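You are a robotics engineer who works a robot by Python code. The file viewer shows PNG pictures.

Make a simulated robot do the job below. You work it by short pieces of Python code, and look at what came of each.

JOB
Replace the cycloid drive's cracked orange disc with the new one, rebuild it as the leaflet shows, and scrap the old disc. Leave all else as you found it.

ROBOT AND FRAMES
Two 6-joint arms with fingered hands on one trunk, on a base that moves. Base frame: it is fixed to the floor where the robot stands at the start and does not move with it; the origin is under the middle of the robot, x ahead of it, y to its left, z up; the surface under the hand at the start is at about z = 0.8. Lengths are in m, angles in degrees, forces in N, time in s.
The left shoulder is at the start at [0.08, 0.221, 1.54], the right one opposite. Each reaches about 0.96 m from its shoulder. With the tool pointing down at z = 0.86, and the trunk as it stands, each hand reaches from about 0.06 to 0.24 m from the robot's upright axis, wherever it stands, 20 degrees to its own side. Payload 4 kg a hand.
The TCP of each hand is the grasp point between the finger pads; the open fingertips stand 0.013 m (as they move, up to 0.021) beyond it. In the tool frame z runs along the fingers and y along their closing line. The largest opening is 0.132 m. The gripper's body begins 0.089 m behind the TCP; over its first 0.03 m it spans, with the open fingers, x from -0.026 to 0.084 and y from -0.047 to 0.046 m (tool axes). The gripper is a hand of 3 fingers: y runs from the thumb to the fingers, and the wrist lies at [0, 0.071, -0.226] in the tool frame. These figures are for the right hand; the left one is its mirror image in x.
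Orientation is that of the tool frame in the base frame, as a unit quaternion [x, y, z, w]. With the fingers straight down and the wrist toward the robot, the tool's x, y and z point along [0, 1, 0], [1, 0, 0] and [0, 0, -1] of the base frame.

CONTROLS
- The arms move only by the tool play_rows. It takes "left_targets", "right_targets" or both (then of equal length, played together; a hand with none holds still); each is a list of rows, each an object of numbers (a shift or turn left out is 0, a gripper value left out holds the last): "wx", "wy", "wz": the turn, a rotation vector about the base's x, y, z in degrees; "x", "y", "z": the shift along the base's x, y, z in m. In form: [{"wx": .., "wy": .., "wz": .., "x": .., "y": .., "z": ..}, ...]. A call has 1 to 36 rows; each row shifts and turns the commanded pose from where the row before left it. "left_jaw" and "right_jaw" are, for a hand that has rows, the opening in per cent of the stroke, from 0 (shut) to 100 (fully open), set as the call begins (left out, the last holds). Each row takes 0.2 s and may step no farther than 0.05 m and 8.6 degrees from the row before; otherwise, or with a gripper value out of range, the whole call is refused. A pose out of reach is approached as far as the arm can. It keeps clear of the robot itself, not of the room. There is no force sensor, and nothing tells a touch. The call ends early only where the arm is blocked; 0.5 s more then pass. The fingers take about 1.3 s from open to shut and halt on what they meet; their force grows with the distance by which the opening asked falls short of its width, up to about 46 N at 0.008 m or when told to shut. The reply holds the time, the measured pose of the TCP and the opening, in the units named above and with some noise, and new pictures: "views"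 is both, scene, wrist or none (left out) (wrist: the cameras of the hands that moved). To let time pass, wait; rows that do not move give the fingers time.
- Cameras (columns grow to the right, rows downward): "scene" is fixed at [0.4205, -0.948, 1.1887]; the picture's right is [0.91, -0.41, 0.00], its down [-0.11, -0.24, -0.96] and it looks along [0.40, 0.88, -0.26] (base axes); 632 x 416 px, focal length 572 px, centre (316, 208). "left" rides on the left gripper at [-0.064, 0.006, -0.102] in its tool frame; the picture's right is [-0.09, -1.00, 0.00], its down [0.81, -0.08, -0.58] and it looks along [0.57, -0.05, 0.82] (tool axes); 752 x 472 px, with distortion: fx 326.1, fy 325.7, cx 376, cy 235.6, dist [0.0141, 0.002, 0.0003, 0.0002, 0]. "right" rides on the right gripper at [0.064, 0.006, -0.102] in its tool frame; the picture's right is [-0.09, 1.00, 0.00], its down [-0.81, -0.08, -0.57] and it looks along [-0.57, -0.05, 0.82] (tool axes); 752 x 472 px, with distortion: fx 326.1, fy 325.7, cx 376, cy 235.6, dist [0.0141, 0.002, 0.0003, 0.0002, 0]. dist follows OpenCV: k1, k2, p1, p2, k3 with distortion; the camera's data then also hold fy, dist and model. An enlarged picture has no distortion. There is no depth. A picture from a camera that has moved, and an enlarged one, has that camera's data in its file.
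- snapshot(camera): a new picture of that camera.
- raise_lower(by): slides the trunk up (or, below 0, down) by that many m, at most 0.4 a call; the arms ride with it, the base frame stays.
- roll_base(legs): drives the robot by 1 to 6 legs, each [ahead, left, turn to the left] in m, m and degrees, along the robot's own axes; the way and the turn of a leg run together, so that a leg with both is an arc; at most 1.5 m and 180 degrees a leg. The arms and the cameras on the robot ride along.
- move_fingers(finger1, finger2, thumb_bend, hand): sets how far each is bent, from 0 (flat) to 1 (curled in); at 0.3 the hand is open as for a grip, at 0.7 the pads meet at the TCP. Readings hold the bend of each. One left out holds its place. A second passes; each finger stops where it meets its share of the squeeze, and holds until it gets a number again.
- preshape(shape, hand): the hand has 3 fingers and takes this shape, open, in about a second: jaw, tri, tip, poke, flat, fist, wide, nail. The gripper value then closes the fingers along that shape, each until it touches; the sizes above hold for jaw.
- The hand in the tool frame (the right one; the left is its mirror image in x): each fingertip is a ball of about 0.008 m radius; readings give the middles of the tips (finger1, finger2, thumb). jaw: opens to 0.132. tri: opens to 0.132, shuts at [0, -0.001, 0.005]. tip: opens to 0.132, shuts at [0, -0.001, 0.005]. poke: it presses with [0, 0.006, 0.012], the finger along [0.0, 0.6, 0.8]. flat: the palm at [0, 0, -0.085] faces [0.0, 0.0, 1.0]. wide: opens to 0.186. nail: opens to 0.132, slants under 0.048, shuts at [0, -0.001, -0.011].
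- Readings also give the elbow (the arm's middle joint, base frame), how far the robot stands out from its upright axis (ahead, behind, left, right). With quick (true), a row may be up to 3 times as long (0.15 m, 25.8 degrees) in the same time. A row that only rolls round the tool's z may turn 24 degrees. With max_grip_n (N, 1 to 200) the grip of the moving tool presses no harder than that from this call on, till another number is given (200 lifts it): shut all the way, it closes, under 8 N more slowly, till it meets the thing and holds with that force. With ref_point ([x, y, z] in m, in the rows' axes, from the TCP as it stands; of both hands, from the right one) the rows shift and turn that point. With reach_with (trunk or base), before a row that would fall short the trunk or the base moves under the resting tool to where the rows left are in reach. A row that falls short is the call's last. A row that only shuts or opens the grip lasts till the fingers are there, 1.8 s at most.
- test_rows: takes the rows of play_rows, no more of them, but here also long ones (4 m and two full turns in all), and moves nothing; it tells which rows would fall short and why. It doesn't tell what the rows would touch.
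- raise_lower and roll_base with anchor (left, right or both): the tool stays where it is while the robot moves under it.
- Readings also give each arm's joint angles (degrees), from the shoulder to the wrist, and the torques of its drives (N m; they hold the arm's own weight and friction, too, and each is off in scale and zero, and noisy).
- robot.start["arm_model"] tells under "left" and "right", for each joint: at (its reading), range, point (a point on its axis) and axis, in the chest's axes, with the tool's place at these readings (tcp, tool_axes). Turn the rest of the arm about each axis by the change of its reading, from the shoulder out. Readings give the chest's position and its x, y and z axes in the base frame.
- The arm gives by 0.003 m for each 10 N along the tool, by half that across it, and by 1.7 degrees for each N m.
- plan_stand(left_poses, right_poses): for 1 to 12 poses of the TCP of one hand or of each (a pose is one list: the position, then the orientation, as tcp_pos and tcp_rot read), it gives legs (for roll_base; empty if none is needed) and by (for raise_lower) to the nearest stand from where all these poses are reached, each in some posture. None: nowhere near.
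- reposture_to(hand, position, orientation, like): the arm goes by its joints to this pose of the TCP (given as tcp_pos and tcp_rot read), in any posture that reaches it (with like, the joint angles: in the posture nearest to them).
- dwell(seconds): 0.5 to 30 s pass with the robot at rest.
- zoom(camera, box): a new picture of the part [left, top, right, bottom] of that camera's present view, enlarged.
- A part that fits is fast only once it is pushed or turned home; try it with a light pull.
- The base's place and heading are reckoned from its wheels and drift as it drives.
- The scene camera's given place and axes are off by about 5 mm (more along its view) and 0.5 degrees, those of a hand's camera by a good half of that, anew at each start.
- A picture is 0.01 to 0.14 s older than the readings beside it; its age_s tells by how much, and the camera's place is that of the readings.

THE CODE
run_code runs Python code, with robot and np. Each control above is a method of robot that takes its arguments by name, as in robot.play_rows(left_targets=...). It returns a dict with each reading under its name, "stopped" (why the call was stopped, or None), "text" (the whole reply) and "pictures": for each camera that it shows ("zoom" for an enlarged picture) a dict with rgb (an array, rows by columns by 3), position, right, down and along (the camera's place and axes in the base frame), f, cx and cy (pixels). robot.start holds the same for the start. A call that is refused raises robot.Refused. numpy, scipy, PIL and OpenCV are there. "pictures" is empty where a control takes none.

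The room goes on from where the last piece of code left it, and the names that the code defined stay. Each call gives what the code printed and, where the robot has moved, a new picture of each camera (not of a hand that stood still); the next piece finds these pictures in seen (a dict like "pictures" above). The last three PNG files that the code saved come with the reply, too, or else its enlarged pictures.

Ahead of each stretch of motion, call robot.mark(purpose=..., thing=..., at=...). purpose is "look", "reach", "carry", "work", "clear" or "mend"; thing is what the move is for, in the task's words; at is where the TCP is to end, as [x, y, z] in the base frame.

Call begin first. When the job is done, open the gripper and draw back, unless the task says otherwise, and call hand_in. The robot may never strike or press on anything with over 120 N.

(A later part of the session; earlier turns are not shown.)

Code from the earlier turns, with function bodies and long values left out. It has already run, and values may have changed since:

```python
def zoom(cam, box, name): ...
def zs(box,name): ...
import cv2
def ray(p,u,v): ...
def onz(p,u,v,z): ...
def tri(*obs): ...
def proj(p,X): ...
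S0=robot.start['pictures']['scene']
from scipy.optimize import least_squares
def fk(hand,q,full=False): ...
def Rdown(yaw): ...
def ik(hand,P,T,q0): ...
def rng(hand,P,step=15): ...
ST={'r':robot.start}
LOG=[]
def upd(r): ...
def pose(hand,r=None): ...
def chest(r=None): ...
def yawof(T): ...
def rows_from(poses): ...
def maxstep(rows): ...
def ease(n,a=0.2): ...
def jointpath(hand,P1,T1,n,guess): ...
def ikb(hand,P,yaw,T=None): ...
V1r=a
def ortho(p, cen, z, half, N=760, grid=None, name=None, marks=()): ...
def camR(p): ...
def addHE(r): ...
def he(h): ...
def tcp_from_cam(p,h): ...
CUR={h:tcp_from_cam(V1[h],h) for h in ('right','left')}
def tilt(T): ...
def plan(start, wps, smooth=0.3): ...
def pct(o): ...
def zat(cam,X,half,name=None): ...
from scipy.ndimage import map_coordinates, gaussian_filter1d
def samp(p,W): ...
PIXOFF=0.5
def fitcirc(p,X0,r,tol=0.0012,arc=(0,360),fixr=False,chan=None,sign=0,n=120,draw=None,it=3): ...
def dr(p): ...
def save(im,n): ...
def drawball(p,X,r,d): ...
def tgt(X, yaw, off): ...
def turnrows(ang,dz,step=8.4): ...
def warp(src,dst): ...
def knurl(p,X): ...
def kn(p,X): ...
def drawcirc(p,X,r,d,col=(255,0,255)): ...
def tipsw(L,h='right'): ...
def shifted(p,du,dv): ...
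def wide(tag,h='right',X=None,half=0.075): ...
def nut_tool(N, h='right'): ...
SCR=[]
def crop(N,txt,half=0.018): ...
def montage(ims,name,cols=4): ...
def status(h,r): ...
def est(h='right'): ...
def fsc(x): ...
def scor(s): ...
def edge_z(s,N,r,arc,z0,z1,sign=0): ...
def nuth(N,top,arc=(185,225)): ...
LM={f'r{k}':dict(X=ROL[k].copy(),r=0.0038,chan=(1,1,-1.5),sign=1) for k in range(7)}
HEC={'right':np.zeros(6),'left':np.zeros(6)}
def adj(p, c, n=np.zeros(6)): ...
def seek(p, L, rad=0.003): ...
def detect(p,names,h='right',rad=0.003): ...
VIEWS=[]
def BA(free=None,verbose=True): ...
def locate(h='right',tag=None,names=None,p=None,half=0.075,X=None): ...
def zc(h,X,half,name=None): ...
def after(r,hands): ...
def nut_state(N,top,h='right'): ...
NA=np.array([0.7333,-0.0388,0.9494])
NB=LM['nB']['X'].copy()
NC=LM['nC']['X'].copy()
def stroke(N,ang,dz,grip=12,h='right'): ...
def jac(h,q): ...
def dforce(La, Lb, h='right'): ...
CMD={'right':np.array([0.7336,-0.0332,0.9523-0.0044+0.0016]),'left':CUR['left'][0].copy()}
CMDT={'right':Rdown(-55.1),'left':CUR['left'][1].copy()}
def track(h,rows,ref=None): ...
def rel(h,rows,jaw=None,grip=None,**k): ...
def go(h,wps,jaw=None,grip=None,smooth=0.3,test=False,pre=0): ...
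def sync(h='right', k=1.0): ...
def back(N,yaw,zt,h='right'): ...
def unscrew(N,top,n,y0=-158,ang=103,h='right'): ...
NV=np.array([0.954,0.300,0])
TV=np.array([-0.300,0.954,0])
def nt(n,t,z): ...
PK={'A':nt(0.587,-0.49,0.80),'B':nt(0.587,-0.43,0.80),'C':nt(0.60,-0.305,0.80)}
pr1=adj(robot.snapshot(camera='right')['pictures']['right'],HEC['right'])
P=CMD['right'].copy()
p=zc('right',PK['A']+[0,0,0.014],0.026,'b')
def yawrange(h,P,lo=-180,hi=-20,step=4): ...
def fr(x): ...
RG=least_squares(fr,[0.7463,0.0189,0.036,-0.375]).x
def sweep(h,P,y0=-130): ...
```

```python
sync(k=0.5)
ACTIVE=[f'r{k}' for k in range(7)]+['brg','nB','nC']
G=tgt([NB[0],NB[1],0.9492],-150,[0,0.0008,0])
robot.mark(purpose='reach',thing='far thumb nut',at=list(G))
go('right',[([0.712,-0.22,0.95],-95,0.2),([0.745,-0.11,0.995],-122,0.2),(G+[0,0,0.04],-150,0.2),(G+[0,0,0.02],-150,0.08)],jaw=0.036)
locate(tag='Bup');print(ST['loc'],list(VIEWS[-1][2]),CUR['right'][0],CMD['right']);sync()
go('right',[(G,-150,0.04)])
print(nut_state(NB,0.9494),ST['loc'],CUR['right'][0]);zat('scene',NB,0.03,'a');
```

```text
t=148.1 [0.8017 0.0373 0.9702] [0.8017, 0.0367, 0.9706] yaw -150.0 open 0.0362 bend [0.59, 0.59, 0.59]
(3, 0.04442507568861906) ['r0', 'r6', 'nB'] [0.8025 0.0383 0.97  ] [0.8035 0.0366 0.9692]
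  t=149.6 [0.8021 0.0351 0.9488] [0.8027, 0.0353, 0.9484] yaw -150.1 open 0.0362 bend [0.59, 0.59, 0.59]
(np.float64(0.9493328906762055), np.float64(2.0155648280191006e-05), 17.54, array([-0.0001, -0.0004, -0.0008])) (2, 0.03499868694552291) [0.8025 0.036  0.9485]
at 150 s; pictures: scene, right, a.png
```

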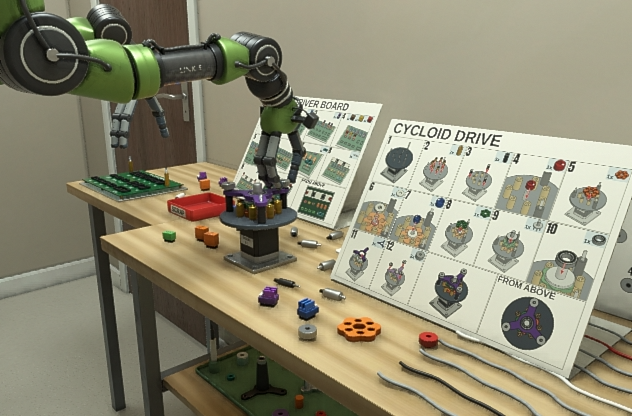

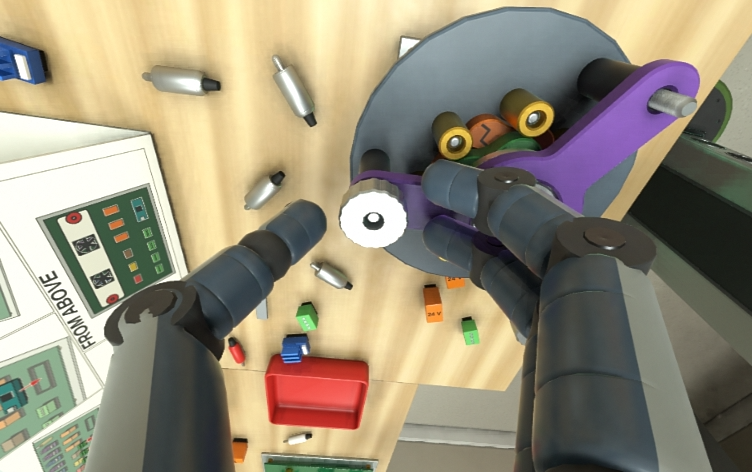

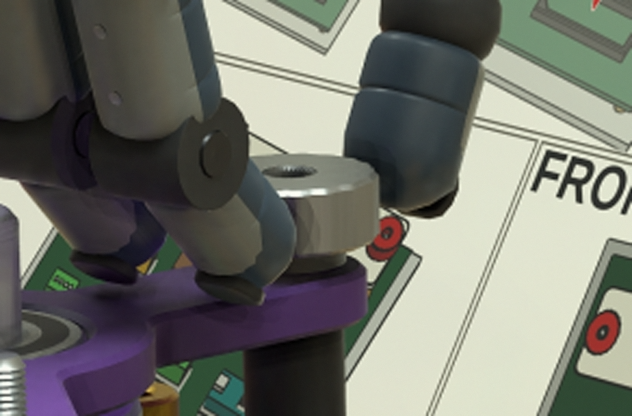

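```python
ACTIVE=[f'r{k}' for k in range(7)]+['brg','nC']
sync(k=0.7)
def stroke(N,ang,dz,grip=12,h='right',zt=None):
    Y=yawof(CMDT[h]);G=tgt([N[0],N[1],CMD[h][2] if zt is None else zt],Y,[0.0,0.0007,0]);d=G-CMD[h]
    rel(h,[dict(x=d[0],y=d[1],z=d[2]),{}]+turnrows(ang,dz),jaw=0.0,grip=grip,ref_point=[float(x) for x in CMDT[h]@np.array([0,0.0007,0])])
robot.mark(purpose='work',thing='far thumb nut (unscrew)',at=list(G))
stroke(NB,130,0.0004,grip=16,zt=0.9492)
print(nut_state(NB,0.9497),ST['loc'],CUR['right'][0],CMD['right'],LOG[-1]['right_joint torques']);zat('scene',NB,0.03,'a');zc('right',NB,0.026,'b');
```

```text
t=155.0 [0.8009 0.0364 0.9472] [0.8022, 0.0353, 0.9483] yaw -19.9 open 0.0189 bend [0.66, 0.66, 0.64]
(np.float64(0.9492143930534807), np.float64(9.559741189865779e-05), 4.58, array([-0.0002,  0.0014, -0.0007])) (3, 0.06494228068082501) [0.8016 0.0368 0.9485] [0.8021 0.0364 0.9496] [1.04, 28.75, -0.6, 5.54, -0.29, -0.32, -0.05]
at 155 s; pictures: scene, right, a.png, b.png
```

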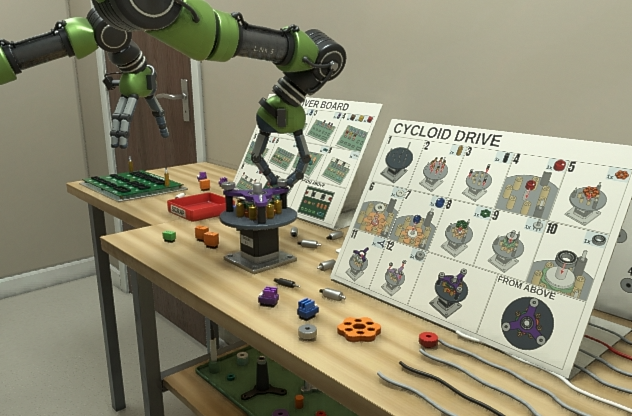

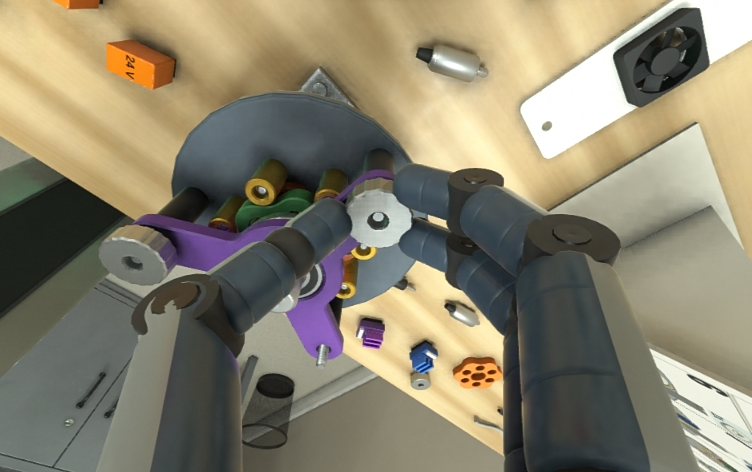

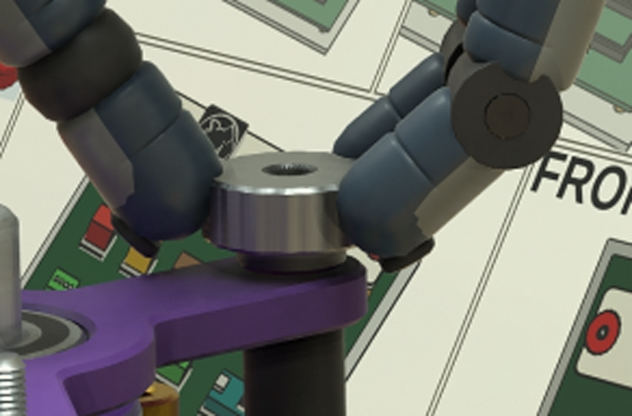

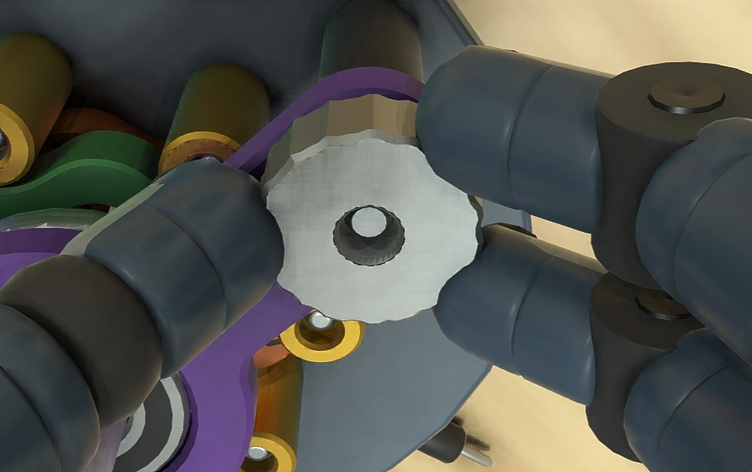

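```python
def back(N,yaw,zt,h='right'):
    Y=yawof(CMDT[h]);G=tgt([N[0],N[1],zt],yaw,[0.0,0.0008,0]);d=G-CMD[h]
    rel(h,[{},dict(x=d[0],y=d[1],z=d[2])]+turnrows(yaw-Y,0,step=15),jaw=0.035)
def unscrew(N,top,n,y0,ang,zprev,h='right',lift=0.0012):
    # top: height of the nut's top by its thread
    for i in range(n):
        zt=max(0.9492,top-0.0015)
        back(N,y0,zt);z,e,k,tl=nut_state(N,top);print('open',round(z,5),round(e,5),k,tl,ST['loc'])
        if e>0.0015 or np.abs(tl[:2]).max()>0.003: print('off centre');return top,False,zprev
        sync(k=0.6)
        stroke(N,ang,lift,zt=zt);top+=ang/360*0.001
        z,e,k,tl=nut_state(N,top);print('held',round(z,5),round(e,5),k,tl,ST['loc'],'thread',round(top,5));crop(N,str(len(SCR)))
        if z-zprev>0.00085 and top>0.9528: print('free?');return top,True,z
        zprev=z
    return top,False,zprev
top,free,zp=unscrew(NB,0.94975,5,-152,133,0.9492)
montage(SCR[-5:],'a',3);
```

```text
t=159.2 [0.8046 0.0365 0.9474] [0.8053, 0.0357, 0.9493] yaw -152.1 open 0.0355 bend [0.6, 0.6, 0.59]
open 0.94942 4e-05 5.97 [-0.0001  0.0013 -0.0009] (2, 0.03483149939549374)
  t=164.7 [0.8034 0.0359 0.9492] [0.8037, 0.0355, 0.9499] yaw -19.3 open 0.0192 bend [0.66, 0.66, 0.63]
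held 0.94976 0.00017 11.69 [-0.0005  0.0002 -0.0002] (3, 0.05272227595021698) thread 0.95012
  t=168.6 [0.8035 0.0363 0.9507] [0.8037, 0.0344, 0.9505] yaw -152.3 open 0.0348 bend [0.59, 0.59, 0.59]
open 0.95 0.00017 10.48 [0.0002 0.0006 0.0013] (2, 0.009707277948433568)
  t=172.8 [0.8016 0.0362 0.9489] [0.8032, 0.0345, 0.9505] yaw -19.3 open 0.0179 bend [0.66, 0.66, 0.64]
held 0.94982 7e-05 16.39 [ 0.0006  0.0006 -0.    ] (3, 0.02416025317222594) thread 0.95049
  t=177.3 [0.8033 0.0361 0.9479] [0.8034, 0.035, 0.9486] yaw -152.0 open 0.0353 bend [0.6, 0.59, 0.59]
open 0.94862 0.00016 9.18 [-0.0003  0.0002 -0.0007] (0, 0)
  t=182.4 [0.8014 0.0348 0.9492] [0.804, 0.0347, 0.9493] yaw -19.3 open 0.0197 bend [0.66, 0.66, 0.63]
held 0.95038 0.00015 17.23 [ 0.0005  0.0005 -0.001 ] (3, 0.030839795739946694) thread 0.95086
  t=186.2 [0.8045 0.0364 0.9501] [0.8038, 0.0344, 0.9493] yaw -152.2 open 0.0359 bend [0.59, 0.59, 0.59]
open 0.95035 0.0007 16.65 [-0.0005  0.0009 -0.0002] (0, 0)
  t=191.7 [0.8029 0.0359 0.9499] [0.8027, 0.0357, 0.9501] yaw -19.2 open 0.0183 bend [0.66, 0.66, 0.63]
held 0.95058 0.00023 8.56 [ 0.0001  0.0004 -0.0007] (1, 0.0016568510912202974) thread 0.95123
  t=195.6 [0.8043 0.0344 0.95  ] [0.804, 0.0344, 0.952] yaw -152.1 open 0.0346 bend [0.59, 0.59, 0.59]
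open 0.951 0.00011 9.12 [-0.      0.0006  0.0007] (2, 0.018932832914144885)
  t=199.9 [0.8019 0.0369 0.9491] [0.8037, 0.0354, 0.9508] yaw -19.2 open 0.0181 bend [0.66, 0.66, 0.64]
held 0.95136 0.00019 13.02 [-0.0001  0.0006 -0.0013] (3, 0.020613180951573714) thread 0.9516
at 200 s; pictures: scene, a.png
```

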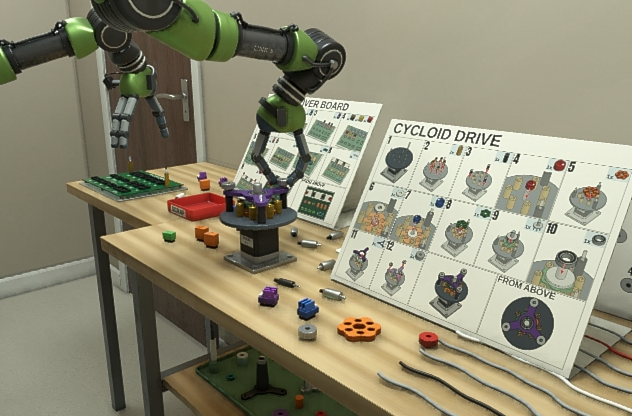

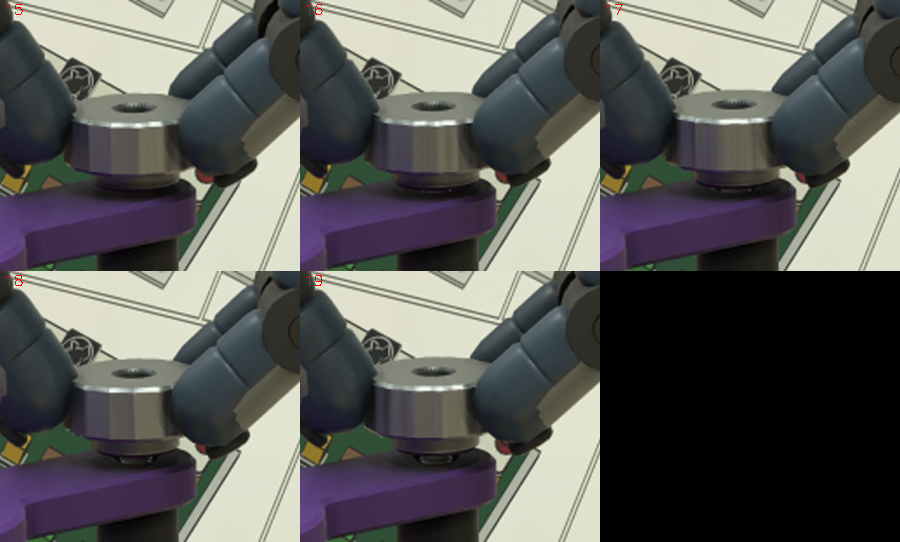

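```python
top,free,zp=unscrew(NB,top-0.0001,6,-152,133,zp,lift=0.0016)
montage(SCR[-6:],'a',3);
```

```text
t=203.7 [0.8041 0.0354 0.9506] [0.8033, 0.0354, 0.9501] yaw -151.9 open 0.035 bend [0.59, 0.6, 0.59]
open 0.95142 0.0001 12.74 [ 0.      0.001  -0.0008] (2, 0.006418507383440388)
  t=208.7 [0.8025 0.0347 0.9512] [0.8022, 0.0334, 0.9512] yaw -19.3 open 0.0181 bend [0.66, 0.66, 0.63]
held 0.95139 0.00019 0.92 [ 0.0006  0.0003 -0.0008] (3, 0.027409677843138486) thread 0.95187
  t=213.2 [0.8034 0.0363 0.95  ] [0.8039, 0.0352, 0.9504] yaw -152.3 open 0.0358 bend [0.59, 0.59, 0.59]
open 0.95163 0.00036 1.05 [ 0.0004  0.0004 -0.0016] (1, 0.0024390560845931036)
  t=218.1 [0.8024 0.0337 0.9502] [0.801, 0.0344, 0.9495] yaw -19.3 open 0.0184 bend [0.65, 0.67, 0.64]
held 0.95172 0.00013 6.21 [ 0.0013  0.001  -0.0017] (2, 0.005816416033049663) thread 0.95224
  t=222.0 [0.8027 0.0358 0.9507] [0.8039, 0.036, 0.9495] yaw -151.9 open 0.0356 bend [0.6, 0.59, 0.59]
open 0.95214 0.00014 7.25 [ 0.0001  0.0006 -0.0017] (2, 0.004631796709760708)
  t=227.9 [0.8014 0.0369 0.9514] [0.8031, 0.0357, 0.9521] yaw -19.1 open 0.02 bend [0.66, 0.66, 0.63]
held 0.95207 0.0002 18.52 [-0.0002  0.0002 -0.0008] (3, 0.06451159273901397) thread 0.95261
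  t=232.2 [0.8034 0.0358 0.9521] [0.8045, 0.0351, 0.9526] yaw -152.1 open 0.0358 bend [0.6, 0.6, 0.59]
open 0.95239 4e-05 18.12 [0.0002 0.0008 0.    ] (2, 0.007429860141672039)
  t=237.2 [0.8018 0.0356 0.9516] [0.8021, 0.0348, 0.9526] yaw -19.3 open 0.0187 bend [0.66, 0.66, 0.63]
held 0.95274 8e-05 5.55 [ 0.0007  0.0005 -0.0019] (2, 0.01702338777946836) thread 0.95297
  t=241.1 [0.8036 0.036  0.9498] [0.8055, 0.035, 0.951] yaw -152.0 open 0.0353 bend [0.6, 0.59, 0.59]
open 0.95266 0.0002 5.75 [-0.0001  0.0009 -0.0021] (2, 0.017267957887163846)
  t=246.3 [0.8007 0.0356 0.9512] [0.8013, 0.034, 0.9519] yaw -19.1 open 0.0188 bend [0.66, 0.66, 0.63]
held 0.95307 0.0001 14.55 [ 0.0004  0.0007 -0.0017] (3, 0.062176975952037986) thread 0.95334
  t=250.1 [0.802  0.0351 0.9521] [0.8033, 0.0343, 0.9517] yaw -151.8 open 0.0355 bend [0.6, 0.6, 0.59]
open 0.95324 0.00011 14.51 [-0.0004  0.0002 -0.0016] (1, 0.006657821395780534)
  t=255.4 [0.8027 0.0361 0.9525] [0.8027, 0.035, 0.953] yaw -19.1 open 0.0191 bend [0.66, 0.66, 0.64]
held 0.95489 0.0003 7.85 [ 0.0002  0.0007 -0.0024] (3, 0.06066528389766332) thread 0.95371
free?
at 255 s; pictures: scene, a.png
```

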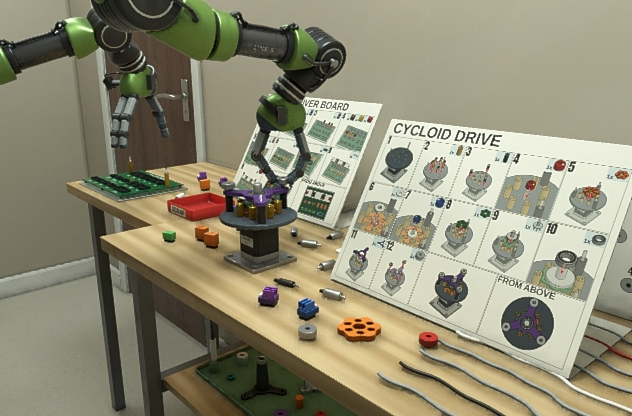

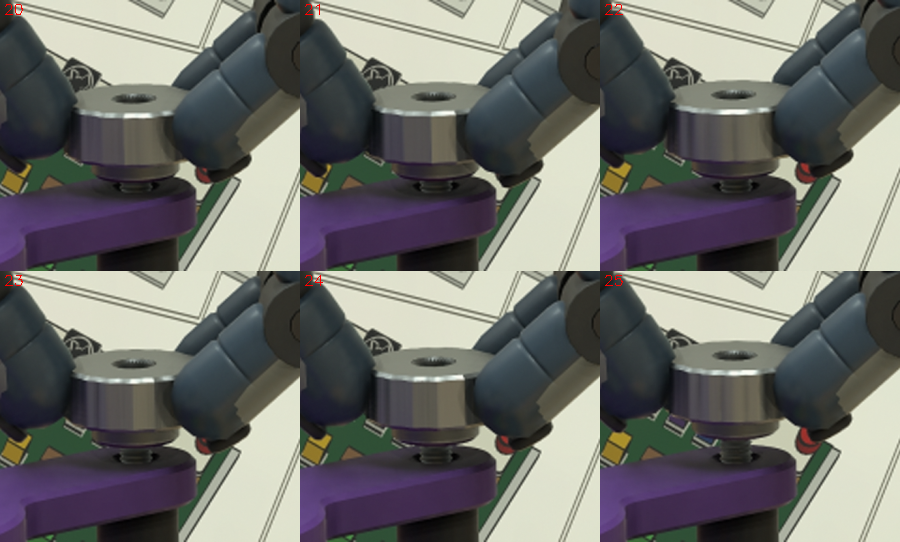

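```python
print('purple',[ (X@NV,X@TV) for X in (onz(pr1,150,188,0.801),onz(pr1,110,167,0.801),onz(pr1,112,238,0.812))])
PK['B']=nt(0.585,-0.432,0.801)
robot.mark(purpose='carry',thing='far thumb nut',at=list(PK['B']+[0,0,0.012]))
P=CMD['right'].copy()
go('right',[(P+[0,0,0.009],None,0.015),(P+[0,0,0.026],None,0.05)])
locate(tag='Bup2');print(ST['loc'],list(VIEWS[-1][2]));zat('scene',NB+[0,0,0.008],0.025,'a')
w=[([0.775,-0.07,0.985],-55,0.2),(PK['B']+[0.005,0.02,0.12],-78,0.2),(PK['B']+[0,0,0.04],-78,0.12)]
go('right',w+[(PK['B']+[0,0,0.012],-78,0.1)],test=True)
```

```text
purple [(np.float64(0.6096094994308171), np.float64(-0.38478721931691834)), (np.float64(0.6233741726904284), np.float64(-0.37417261298149085)), (np.float64(0.5940023877452141), np.float64(-0.35917241856471055))]
  t=256.5 [0.8027 0.0362 0.9549] [0.8038, 0.0351, 0.9548] yaw -19.1 open 0.0191 bend [0.66, 0.66, 0.64]
(2, 0.017179756161413463) ['r6', 'nC']
16 right hand would fall short: row 2 (row 2: joint 5 at its end (1 is at the shoulder); short by 0.021 m and 6.0 degrees; another posture of the arm reaches the last pose; with reach_with the robot looks for a place from which the rows are in reach)
at 257 s; pictures: scene, a.png
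```

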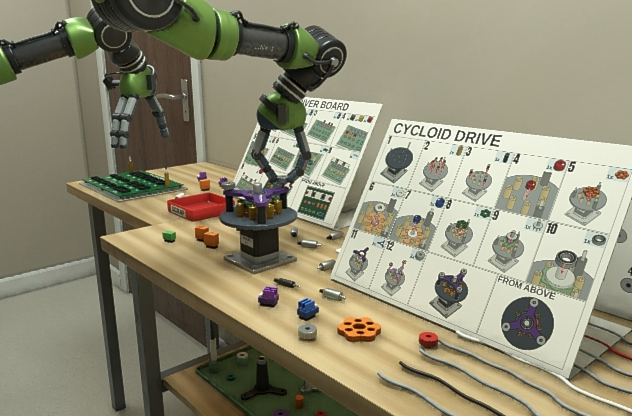

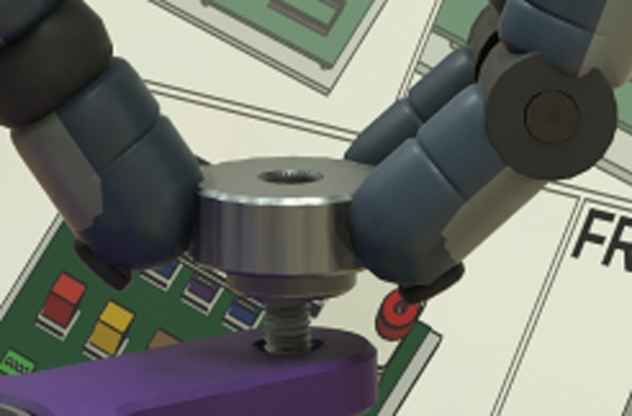

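```python
print(ST['r']['text']);print(ST['r'].keys())
for L in LOG[-4:]: print(L['right_joint angles'])
```

```text
clock: 256.5
left_tcp_pos: [0.596, 0.3386, 1.0006]
left_tcp_rot: [0.913, -0.408, 0.0, 0.0]
left_opening: 0.1317
left_shape: jaw
left_bend: [0.3, 0.3, 0.3]
left_fingertips: [[-0.0119, 0.074, 0.0041], [0.0119, 0.0734, 0.0048], [-0.0001, -0.0746, 0.0039]]
left_joint angles: [-11.4, -6.7, 0.0, 114.0, -26.0, -76.6, -139.4]
left_joint torques: [2.33, 7.36, 1.32, 7.92, -0.52, 0.79, -0.47]
left_elbow: [0.2038, 0.2895, 1.1647]
right_tcp_pos: [0.8038, 0.0351, 0.9548]
right_tcp_rot: [0.815, 0.579, -0.002, -0.001]
right_opening: 0.0191
right_shape: jaw
right_bend: [0.66, 0.66, 0.64]
right_fingertips: [[0.0121, 0.0147, 0.0051], [-0.0129, 0.0151, 0.0049], [0.0004, -0.0175, 0.0033]]
right_joint angles: [-3.5, 37.1, 0.0, 45.6, 23.7, -115.5, 38.3]
right_joint torques: [0.44, 28.47, -0.5, 5.31, 0.02, -0.54, -0.06]
right_elbow: [0.5473, -0.0766, 1.2631]
right hand out of reach, approached as far as the arm can: row 3 (row 3: joint 5 at its end (1 is at the shoulder); short by 0.004 m and 0.0 degrees)
right joints allow a turn about the tool's z of: [130.0, 0.0]
trunk travel left (down, up): [-0.792, 0.048]
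robot x, y, heading: [0.1784, 0.0578, 11.7]
stands out: [0.727, 0.29, 0.305, 0.297]
chest position: [0.1784, 0.0583, 1.5396]
chest axes: [[0.9794, 0.2017, -0.0025], [-0.2017, 0.9794, 0.0], [0.0024, 0.0005, 1.0]]
dict_keys(['stopped', 'text', 'clock', 'left_tcp_pos', 'left_tcp_rot', 'left_opening', 'left_shape', 'left_bend', 'left_fingertips', 'left_joint angles', 'left_joint torques', 'left_elbow', 'right_tcp_pos', 'right_tcp_rot', 'right_opening', 'right_shape', 'right_bend', 'right_fingertips', 'right_joint angles', 'right_joint torques', 'right_elbow', 'right hand out of reach, approached as far as the arm can', "right joints allow a turn about the tool's z of", 'trunk travel left (down, up)', 'robot x, y, heading', 'stands out', 'chest position', 'chest axes', 'pictures'])
[-3.5, 36.8, 0.0, 45.5, 23.6, -115.1, 37.9]
[-6.3, 12.7, 0.0, 83.0, 7.9, -56.3, 167.9]
[-3.5, 36.9, 0.0, 45.6, 23.6, -115.3, 38.1]
[-3.5, 37.1, 0.0, 45.6, 23.7, -115.5, 38.3]
at 257 s; pictures: none, as the robot has not moved
```

```python
def rel(h,rows,jaw=None,grip=None,**k):
    rows=[{a:float(b) for a,b in r_.items()} for r_ in rows]
    kw={h+'_targets':rows,'views':'wrist'};kw.update(k)
    if jaw is not None: kw[h+'_jaw']=pct(jaw)
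    if grip is not None: kw['max_grip_n']=grip
    r=robot.play_rows(**kw);track(h,rows,k.get('ref_point'))
    after(r,[h])
    short=[f'{a}: {r[a]}' for a in r if 'out of reach' in a or 'short' in a]
    if r['stopped'] or short:
        CMD[h],CMDT[h]=CUR[h][0].copy(),CUR[h][1].copy()
        raise RuntimeError('stopped: '+str(r['stopped'])+str(short))
    return r
CMD['right']=CUR['right'][0].copy();P=CMD['right'].copy()
w=[(P+[0,0,0.002],-25,0.015),(P+[0,0,0.008],-33,0.02),(P+[0,0,0.026],-45,0.05)]
go('right',w,test=True)
go('right',w)
locate(tag='Bup3');print(ST['loc'],list(VIEWS[-1][2]),CUR['right'][0],CMD['right']);sync();zat('scene',NB+[0,0,0.012],0.025,'a')
PK['B']=nt(0.585,-0.437,0.801)
w=[([0.775,-0.07,0.985],-75,0.2),(PK['B']+[0.005,0.02,0.12],-82,0.2),(PK['B']+[0,0,0.04],-76,0.12)]
go('right',w+[(PK['B']+[0,0,0.012],-76,0.1)],test=True)
```

```text
6 every row is in reach
  t=258.2 [0.8039 0.0372 0.982 ] [0.8038, 0.0365, 0.9812] yaw -45.1 open 0.0199 bend [0.66, 0.65, 0.63]
(2, 0.05359437414851516) ['r6', 'brg'] [0.8037 0.0371 0.9819] [0.8032 0.0364 0.9808]
15 every row is in reach
at 258 s; pictures: scene, right, a.png
```

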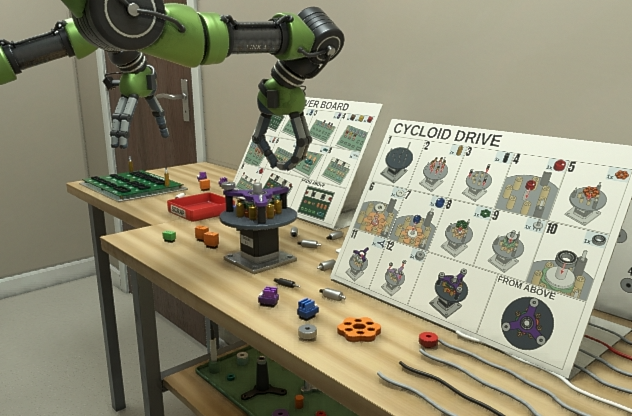

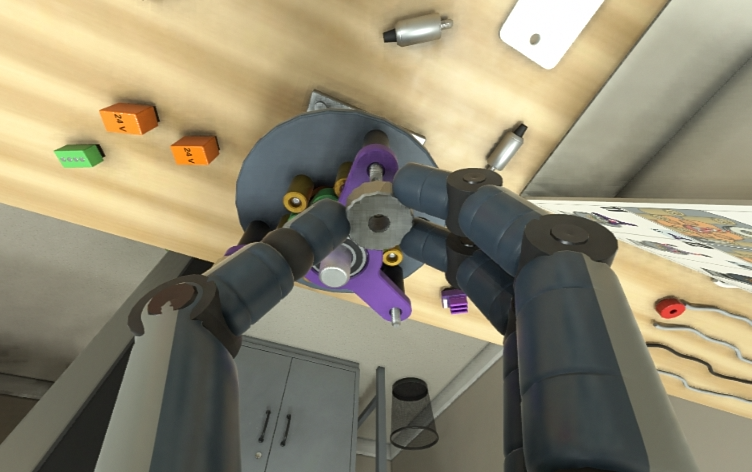

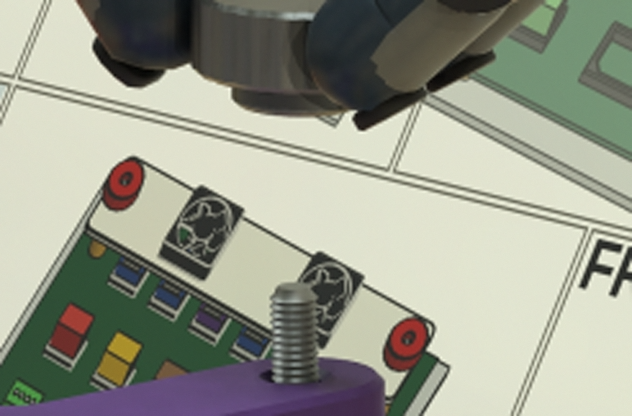

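```python
w=[([0.775,-0.07,0.985],-75,0.2),(PK['B']+[0.005,0.02,0.13],-82,0.2),(PK['B']+[0,0,0.05],-76,0.12)]
go('right',w);sync(k=0.8)
pr2=adj(robot.snapshot(camera='right')['pictures']['right'],HEC['right'])
P,T=CUR['right']
def foot(P,T,o=0.034):
    return [(*(P+T@np.array(v))[:2],r_) for v,r_ in (((0,0,0),0.0125),((0.012,o/2+0.007,0),0.008),((-0.012,o/2+0.007,0),0.008),((0,-o/2-0.008,0),0.008),((0,-o/2-0.024,0),0.010),((0.012,o/2+0.024,0),0.010),((-0.012,o/2+0.024,0),0.010))]
o0=ortho(pr2,(0.70,-0.24),0.802,0.09,N=500,marks=foot(P,T));o1=ortho(pr2,(0.70,-0.24),0.825,0.09,N=500,marks=foot(P,T));save(np.hstack([o0,o1]),'a')
```

```text
t=261.4 [ 0.6872 -0.2427  0.8522] [0.6882, -0.243, 0.8506] yaw -76.2 open 0.019 bend [0.66, 0.66, 0.64]
at 261 s; pictures: scene, right, a.png
```

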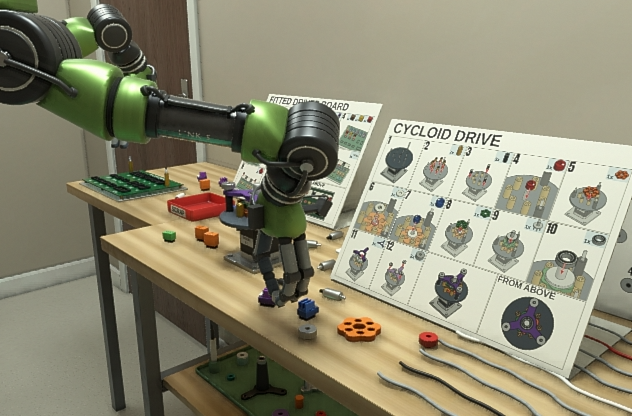

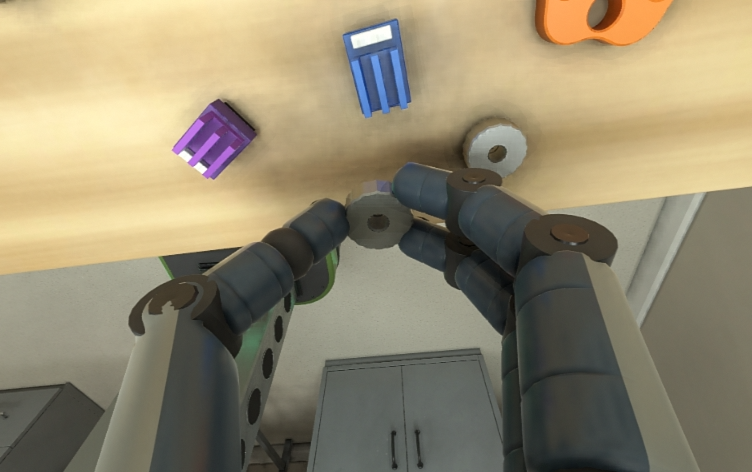

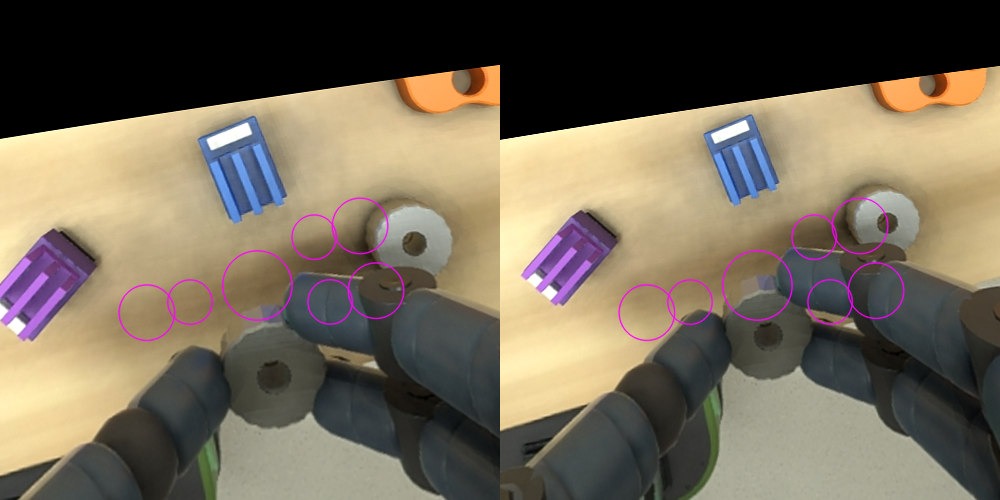

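```python
PK['B']=nt(0.586,-0.432,0.801);G=PK['B'].copy();G[2]=0.8132;fr_=LOG[-1]
go('right',[(G+[0,0,0.006],-76,0.06),(G,-76,0.015)]);print(dforce(LOG[-1],fr_))
robot.mark(purpose='clear',thing='far thumb nut',at=list(G+[0,0,0.03]))
rel('right',[{}],jaw=0.0235)
P=CMD['right'].copy()
go('right',[(P+[0,0,0.03],None,0.07)],jaw=0.031,pre=1)
p=zc('right',PK['B']+[0,0,0.013],0.026,'b');zat('scene',PK['B']+[0,0,0.012],0.04,'a')
Xn=fitcirc(p,PK['B']+[0,0,0.013],0.0125,tol=0.003,it=4)[0];print(Xn);PK['B']=Xn
```

```text
t=263.2 [ 0.6895 -0.2356  0.8137] [0.6907, -0.2359, 0.814] yaw -76.2 open 0.0193 bend [0.66, 0.66, 0.64]
[ 2.4608  1.6791 -5.8766]
  t=263.9 [ 0.6898 -0.2356  0.8133] [0.6916, -0.2366, 0.8144] yaw -76.2 open 0.0235 bend [0.65, 0.65, 0.62]
  t=265.5 [ 0.6893 -0.2362  0.8422] [0.6905, -0.238, 0.8427] yaw -76.2 open 0.0302 bend [0.61, 0.61, 0.61]
[ 0.6899 -0.2362  0.814 ]
at 266 s; pictures: scene, right, b.png, a.png
```

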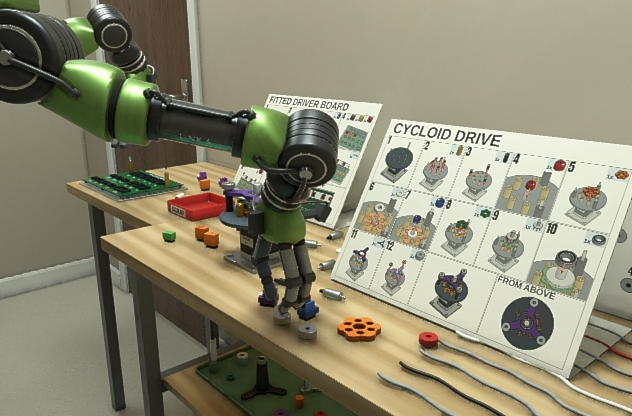

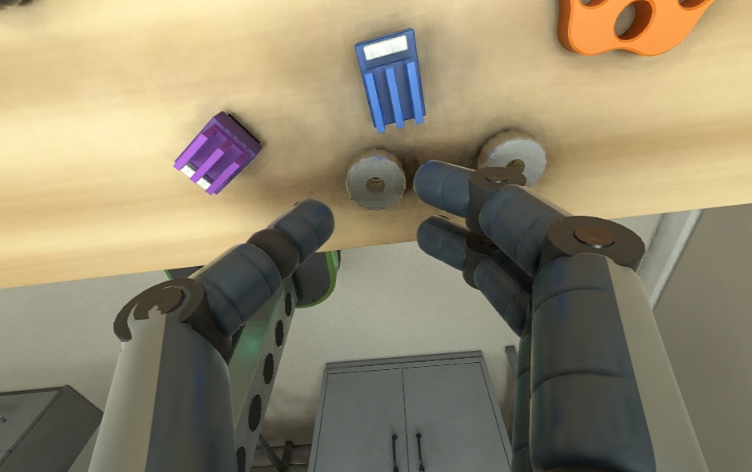

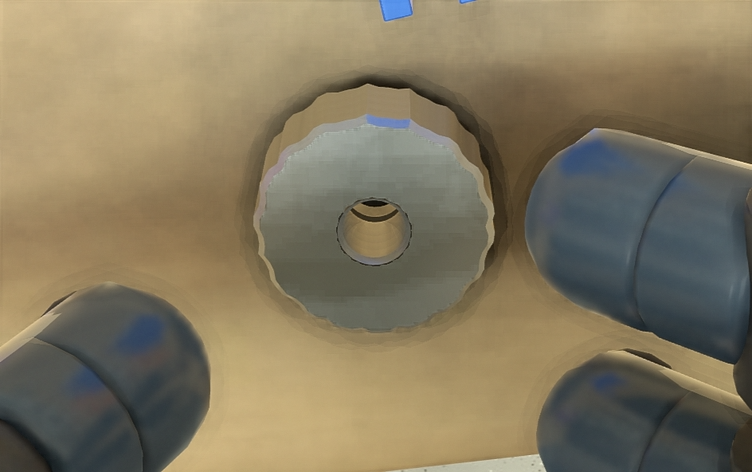

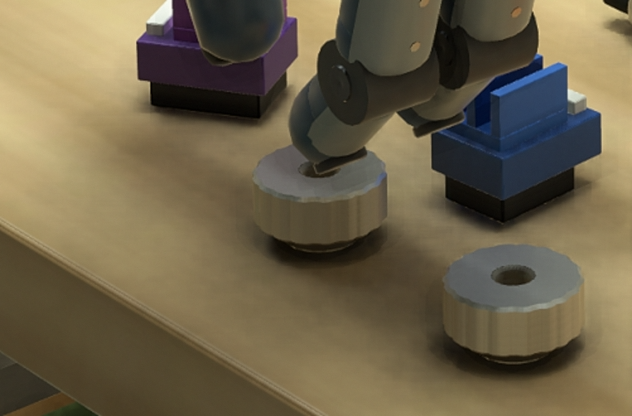

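```python
def ringfit(p,X0,edges,rad=0.003,minfr=0.33,step=0.0003,n=72,scale=False,draw=None):
    # edges: (radius, sign, channel weights); concentric, in the plane z of X0
    X=np.array(X0,float);uv=proj(p,X)[0];H,W=p['rgb'].shape[:2]
    if not(0<uv[0]<W and 0<uv[1]<H): return None
    if rad>0:
        g=np.arange(-rad,rad+1e-9,step);dx,dy=np.meshgrid(g,g);th=np.linspace(0,2*np.pi,28,endpoint=False)
        D=np.stack([np.cos(th),np.sin(th),0*th],1);Cn=X+np.stack([dx.ravel(),dy.ravel(),0*dx.ravel()],1);sc=0
        for r,sg,ch in edges:
            a,oa=samp(p,Cn[:,None,:]+D[None]*(r+0.00035));b,ob=samp(p,Cn[:,None,:]+D[None]*(r-0.00035))
            v=(a-b)@np.array(ch,float) if ch is not None else np.linalg.norm(a-b,axis=-1)
            v=v*sg if sg else np.abs(v)
            sc=sc+(np.clip(v,-15,40)*oa*ob).mean(1)
        if sc.max()/len(edges)<7: return None
        X=Cn[sc.argmax()]
    th=np.linspace(0,2*np.pi,n,endpoint=False);D=np.stack([np.cos(th),np.sin(th),0*th],1);k=1.0
    for tol in (0.0006,0.0004):
        E=[];Rr=[]
        for r,sg,ch in edges:
            s=np.linspace(-tol,tol,41);C,ok=samp(p,X+D[:,None,:]*(r*k+s)[None,:,None])
            if ch is None: G=np.linalg.norm(gaussian_filter1d(C,2,axis=1,order=1),axis=2)
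            else:
                G=gaussian_filter1d(C@np.array(ch,float),2,axis=1,order=1);G=G*sg if sg else np.abs(G)
            j=G.argmax(1);g=G[np.arange(n),j]/(s[1]-s[0])*0.0003
            v=ok.all(1)&(g>6)&(j>1)&(j<39);E.append((X+D*(r*k+s[j])[:,None])[v]);Rr+=[r]*int(v.sum())
        E=np.concatenate(E);Rr=np.array(Rr)
        if len(E)<12: return None
        f=lambda x:(np.linalg.norm(E[:,:2]-x[:2],axis=1)-Rr*(1+x[2]*100 if scale else 1))*1000
        x=least_squares(f,np.r_[X[:2],(k-1)/100],loss='cauchy',f_scale=0.08,x_scale=.001).x;X=np.r_[x[:2],X[2]]
        if scale: k=1+x[2]*100
    inl=np.abs(f(x))<0.13;fr=inl.sum()/(n*len(edges))
    if draw is not None:
        for u,v_ in proj(p,E[inl])-PIXOFF: cv2.circle(draw,(int(round(u)),int(round(v_))),1,(255,0,0),-1)
    if fr<minfr: return None
    return X,k,fr
YEL=(0.7,0.7,-0.6);GRY=(.6,.6,.6)
for k in range(7): LM[f'r{k}']['edges']=[(0.0038,1,YEL),(0.00645,-1,YEL)]
LM['brg']['edges']=[(0.015,1,GRY),(0.0112,-1,GRY)]
for k in ('nB','nC'): LM[k]['edges']=[(0.004,1,GRY)]
def detect(p,names,h='right',rad=0.003):
    q=adj(p,HEC[h]);out={}
    for k in names:
        s=ringfit(q,LM[k]['X'],LM[k]['edges'],rad,minfr=LM[k].get('minfr',0.4))
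        if s: out[k]=proj(q,s[0])[0]
    return out
q=adj(V1r,HEC['right'])
for r_,sg in ((0.0038,1),(0.00645,-1)): print(ringfit(q,LM['r0']['X'],[(r_,sg,YEL)],scale=True))
for r_,sg in ((0.015,1),(0.0112,-1)): print(ringfit(q,LM['brg']['X'],[(r_,sg,GRY)],scale=True))
for i,(t,p,o,h) in enumerate(VIEWS):
    names=[f'r{k}' for k in range(7)]+['brg','nC']+(['nB'] if t not in('Bup2','Bup3') else [])
    o2=detect(p,names);print(t,list(o),'->',list(o2));VIEWS[i]=(t,p,o2,h)
BA()
```

```text
(array([0.78  , 0.0058, 0.9188]), np.float64(1.0358666419046259), np.float64(1.0))
(array([0.78  , 0.0058, 0.9188]), np.float64(0.9854827596676398), np.float64(0.9722222222222222))
(array([0.7463, 0.019 , 0.935 ]), np.float64(1.0104736857042214), np.float64(0.9444444444444444))
(array([0.7463, 0.019 , 0.935 ]), np.float64(1.0045666853873825), np.float64(0.6805555555555556))
V1 ['r0', 'r2', 'r4', 'r5', 'r6', 'brg', 'nB', 'nC'] -> ['r0', 'r2', 'r4', 'r6', 'brg', 'nC', 'nB']
V2 ['r0', 'r4', 'brg', 'nB', 'nC'] -> ['r0', 'r4', 'r6', 'nC', 'nB']
A-55 ['r0', 'r2', 'r4', 'brg', 'nC'] -> ['brg', 'nC']
A-158 ['r4', 'brg', 'nC'] -> ['r4', 'brg', 'nC']
A-158 ['r4', 'brg', 'nC'] -> ['r4', 'brg', 'nC']
Aup ['r0', 'r2', 'r4', 'brg', 'nC'] -> ['r6', 'brg', 'nC']
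Bup ['r0', 'r6', 'nB'] -> ['r0', 'r6', 'nB']
Bup2 ['r6', 'nC'] -> ['r2', 'nC']
Bup3 ['r6', 'brg'] -> ['r2', 'r6']
mount [ 1.1583 -0.0767  0.0435 -0.5758 -5.2929 -1.8713] [-0. -0. -0.  0.  0. -0.]
  V1 [-0.2 -0.1 -0.1 -0.8  0.3 -0.4]
  V2 [-0.4 -0.3 -0.5 -0.8  0.7  0.5]
  A-55 [ 0.5 -0.3  0.  -0.3 -0.2 -0.7]
  A-158 [ 0.1  0.7 -0.   0.1 -1.5  1.5]
  A-158 [ 0.1 -0.3  0.3  0.6  0.4 -0.3]
  Aup [ 0.1  0.1  0.8  0.4  0.9 -1.3]
  Bup [ 0.3  0.3 -0.2  0.3 -1.   0.5]
  Bup2 [ 0.   0.2 -0.2  0.3 -0.1  0. ]
  Bup3 [-0.3 -0.   0.   0.   0.4 -0. ]
  r0 [779.4    5.41 919.01]
  r2 [751.22  54.5  918.52]
  r4 [709.82  16.22 918.83]
  r6 [756.33 -15.84 919.12]
  brg [745.73  18.72 934.98]
  nB [802.22  35.93 949.47]
  nC [702.59  59.01 949.26]
rms mm 0.011982780912939622 max 0.03925322039631453
at 266 s; pictures: none, as the robot has not moved
```

```python
for k in range(7): LM[f'r{k}']['edges']=[(0.00393,1,YEL),(0.00636,-1,YEL)]
LM['brg']['edges']=[(0.01516,1,GRY),(0.01125,-1,GRY)]
for i,(t,p,o,h) in enumerate(VIEWS):
    names=[f'r{k}' for k in range(7)]+['brg','nC']+(['nB'] if t not in('Bup2','Bup3') else [])
    o2=detect(p,names);print(t,list(o2));VIEWS[i]=(t,p,o2,h)
BA()
def ringupd(known):
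    global RG
    def fr(x): return np.concatenate([LM[f'r{k}']['X'][:2]-(x[:2]+x[2]*np.array([np.cos(x[3]+k*2*np.pi/7),np.sin(x[3]+k*2*np.pi/7)])) for k in known])*1000
    RG=least_squares(fr,RG).x;print('ring',RG[:3]*1000,np.degrees(RG[3]),np.round(fr(RG),2))
    z=np.mean([LM[f'r{k}']['X'][2] for k in known])
    for k in range(7):
        if k not in known: LM[f'r{k}']['X']=np.r_[RG[:2]+RG[2]*np.array([np.cos(RG[3]+k*2*np.pi/7),np.sin(RG[3]+k*2*np.pi/7)]),z]
ringupd((0,2,4,6))
NB=LM['nB']['X'].copy();NC=LM['nC']['X'].copy();NA=np.r_[3*RG[:2]-NB[:2]-NC[:2],0.9494];print(NA,NB,NC)
ACTIVE=[f'r{k}' for k in range(7)]+['brg','nC']
sync(k=0.5)
G=tgt([NC[0],NC[1],0.9492],-143,[0,0.0008,0])
robot.mark(purpose='reach',thing='left thumb nut',at=list(G))
go('right',[([0.675,-0.19,0.93],-90,0.2),([0.665,-0.06,0.985],-118,0.2),(G+[0,0,0.04],-143,0.2),(G+[0,0,0.02],-143,0.08)],jaw=0.036)
locate(tag='Cup');print(ST['loc'],list(VIEWS[-1][2]),CUR['right'][0],CMD['right']);sync()
go('right',[(G,-143,0.04)])
print(nut_state(NC,0.9494),ST['loc'],CUR['right'][0]);zat('scene',NC,0.03,'a');
```

```text
V1 ['r0', 'r2', 'r4', 'r5', 'r6', 'brg', 'nC', 'nB']
V2 ['r0', 'r4', 'r6', 'nC', 'nB']
A-55 ['r0', 'r2', 'r6', 'brg', 'nC']
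A-158 ['r4', 'brg', 'nC']
A-158 ['r4', 'brg', 'nC']
Aup ['r0', 'r2', 'r4', 'r6', 'brg', 'nC']
Bup ['r0', 'r6', 'nB']
Bup2 ['r2', 'r6', 'nC']
Bup3 ['r2', 'r6', 'brg']
mount [ 1.1661 -0.8205  0.4172 -2.3854 -6.0081 -2.2589] [ 0. -0. -0.  0. -0.  0.]
  V1 [-0.1 -0.1 -0.2 -0.5 -0.5 -0.5]
  V2 [-0.3 -0.2 -0.7 -0.7  0.4  0. ]
  A-55 [ 0.8 -0.5  0.2 -0.2 -0.6 -0.1]
  A-158 [ 0.3  0.9 -0.1  0.3 -1.6  1. ]
  A-158 [ 0.3 -0.1  0.3  0.5  0.6 -1. ]
  Aup [ 0.5 -0.1  0.8  0.6  1.6 -1. ]
  Bup [ 0.5  0.4 -0.1  0.5 -0.7  0. ]
  Bup2 [ 0.2  0.2 -0.1 -1.4 -0.9 -0. ]
  Bup3 [-0.4 -0.2 -0.2  0.8  0.2  1.4]
  r0 [779.69   5.55 918.5 ]
  r2 [751.72  54.42 918.56]
  r4 [710.25  16.29 918.36]
  r6 [756.69 -15.66 918.52]
  brg [746.15  18.78 934.6 ]
  nB [802.57  35.95 949.01]
  nC [703.04  59.02 948.86]
rms mm 0.015120906076496085 max 0.043225406783554916
ring [746.2041  18.8262  36.032 ] -21.65911565551074 [ 0.    0.02  0.   -0.02 -0.01  0.01  0.01 -0.01]
[ 0.733  -0.0385  0.9494] [0.8026 0.0359 0.949 ] [0.703  0.059  0.9489]
  t=268.8 [0.7048 0.06   0.9671] [0.7043, 0.0597, 0.9685] yaw -143.1 open 0.0355 bend [0.59, 0.59, 0.59]
(4, 0.09412045871588356) ['r2', 'r4', 'brg', 'nC'] [0.7042 0.0599 0.9675] [0.7037 0.0595 0.9692]
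  t=270.0 [0.7042 0.0603 0.9495] [0.7037, 0.0592, 0.9506] yaw -143.1 open 0.0355 bend [0.59, 0.59, 0.59]
(np.float64(0.9488337630819592), np.float64(5.394806710315703e-05), 17.53, array([0.0003, 0.0005, 0.0018])) (3, 0.07218485180202107) [0.7034 0.0596 0.9506]
at 270 s; pictures: scene, right, a.png
```

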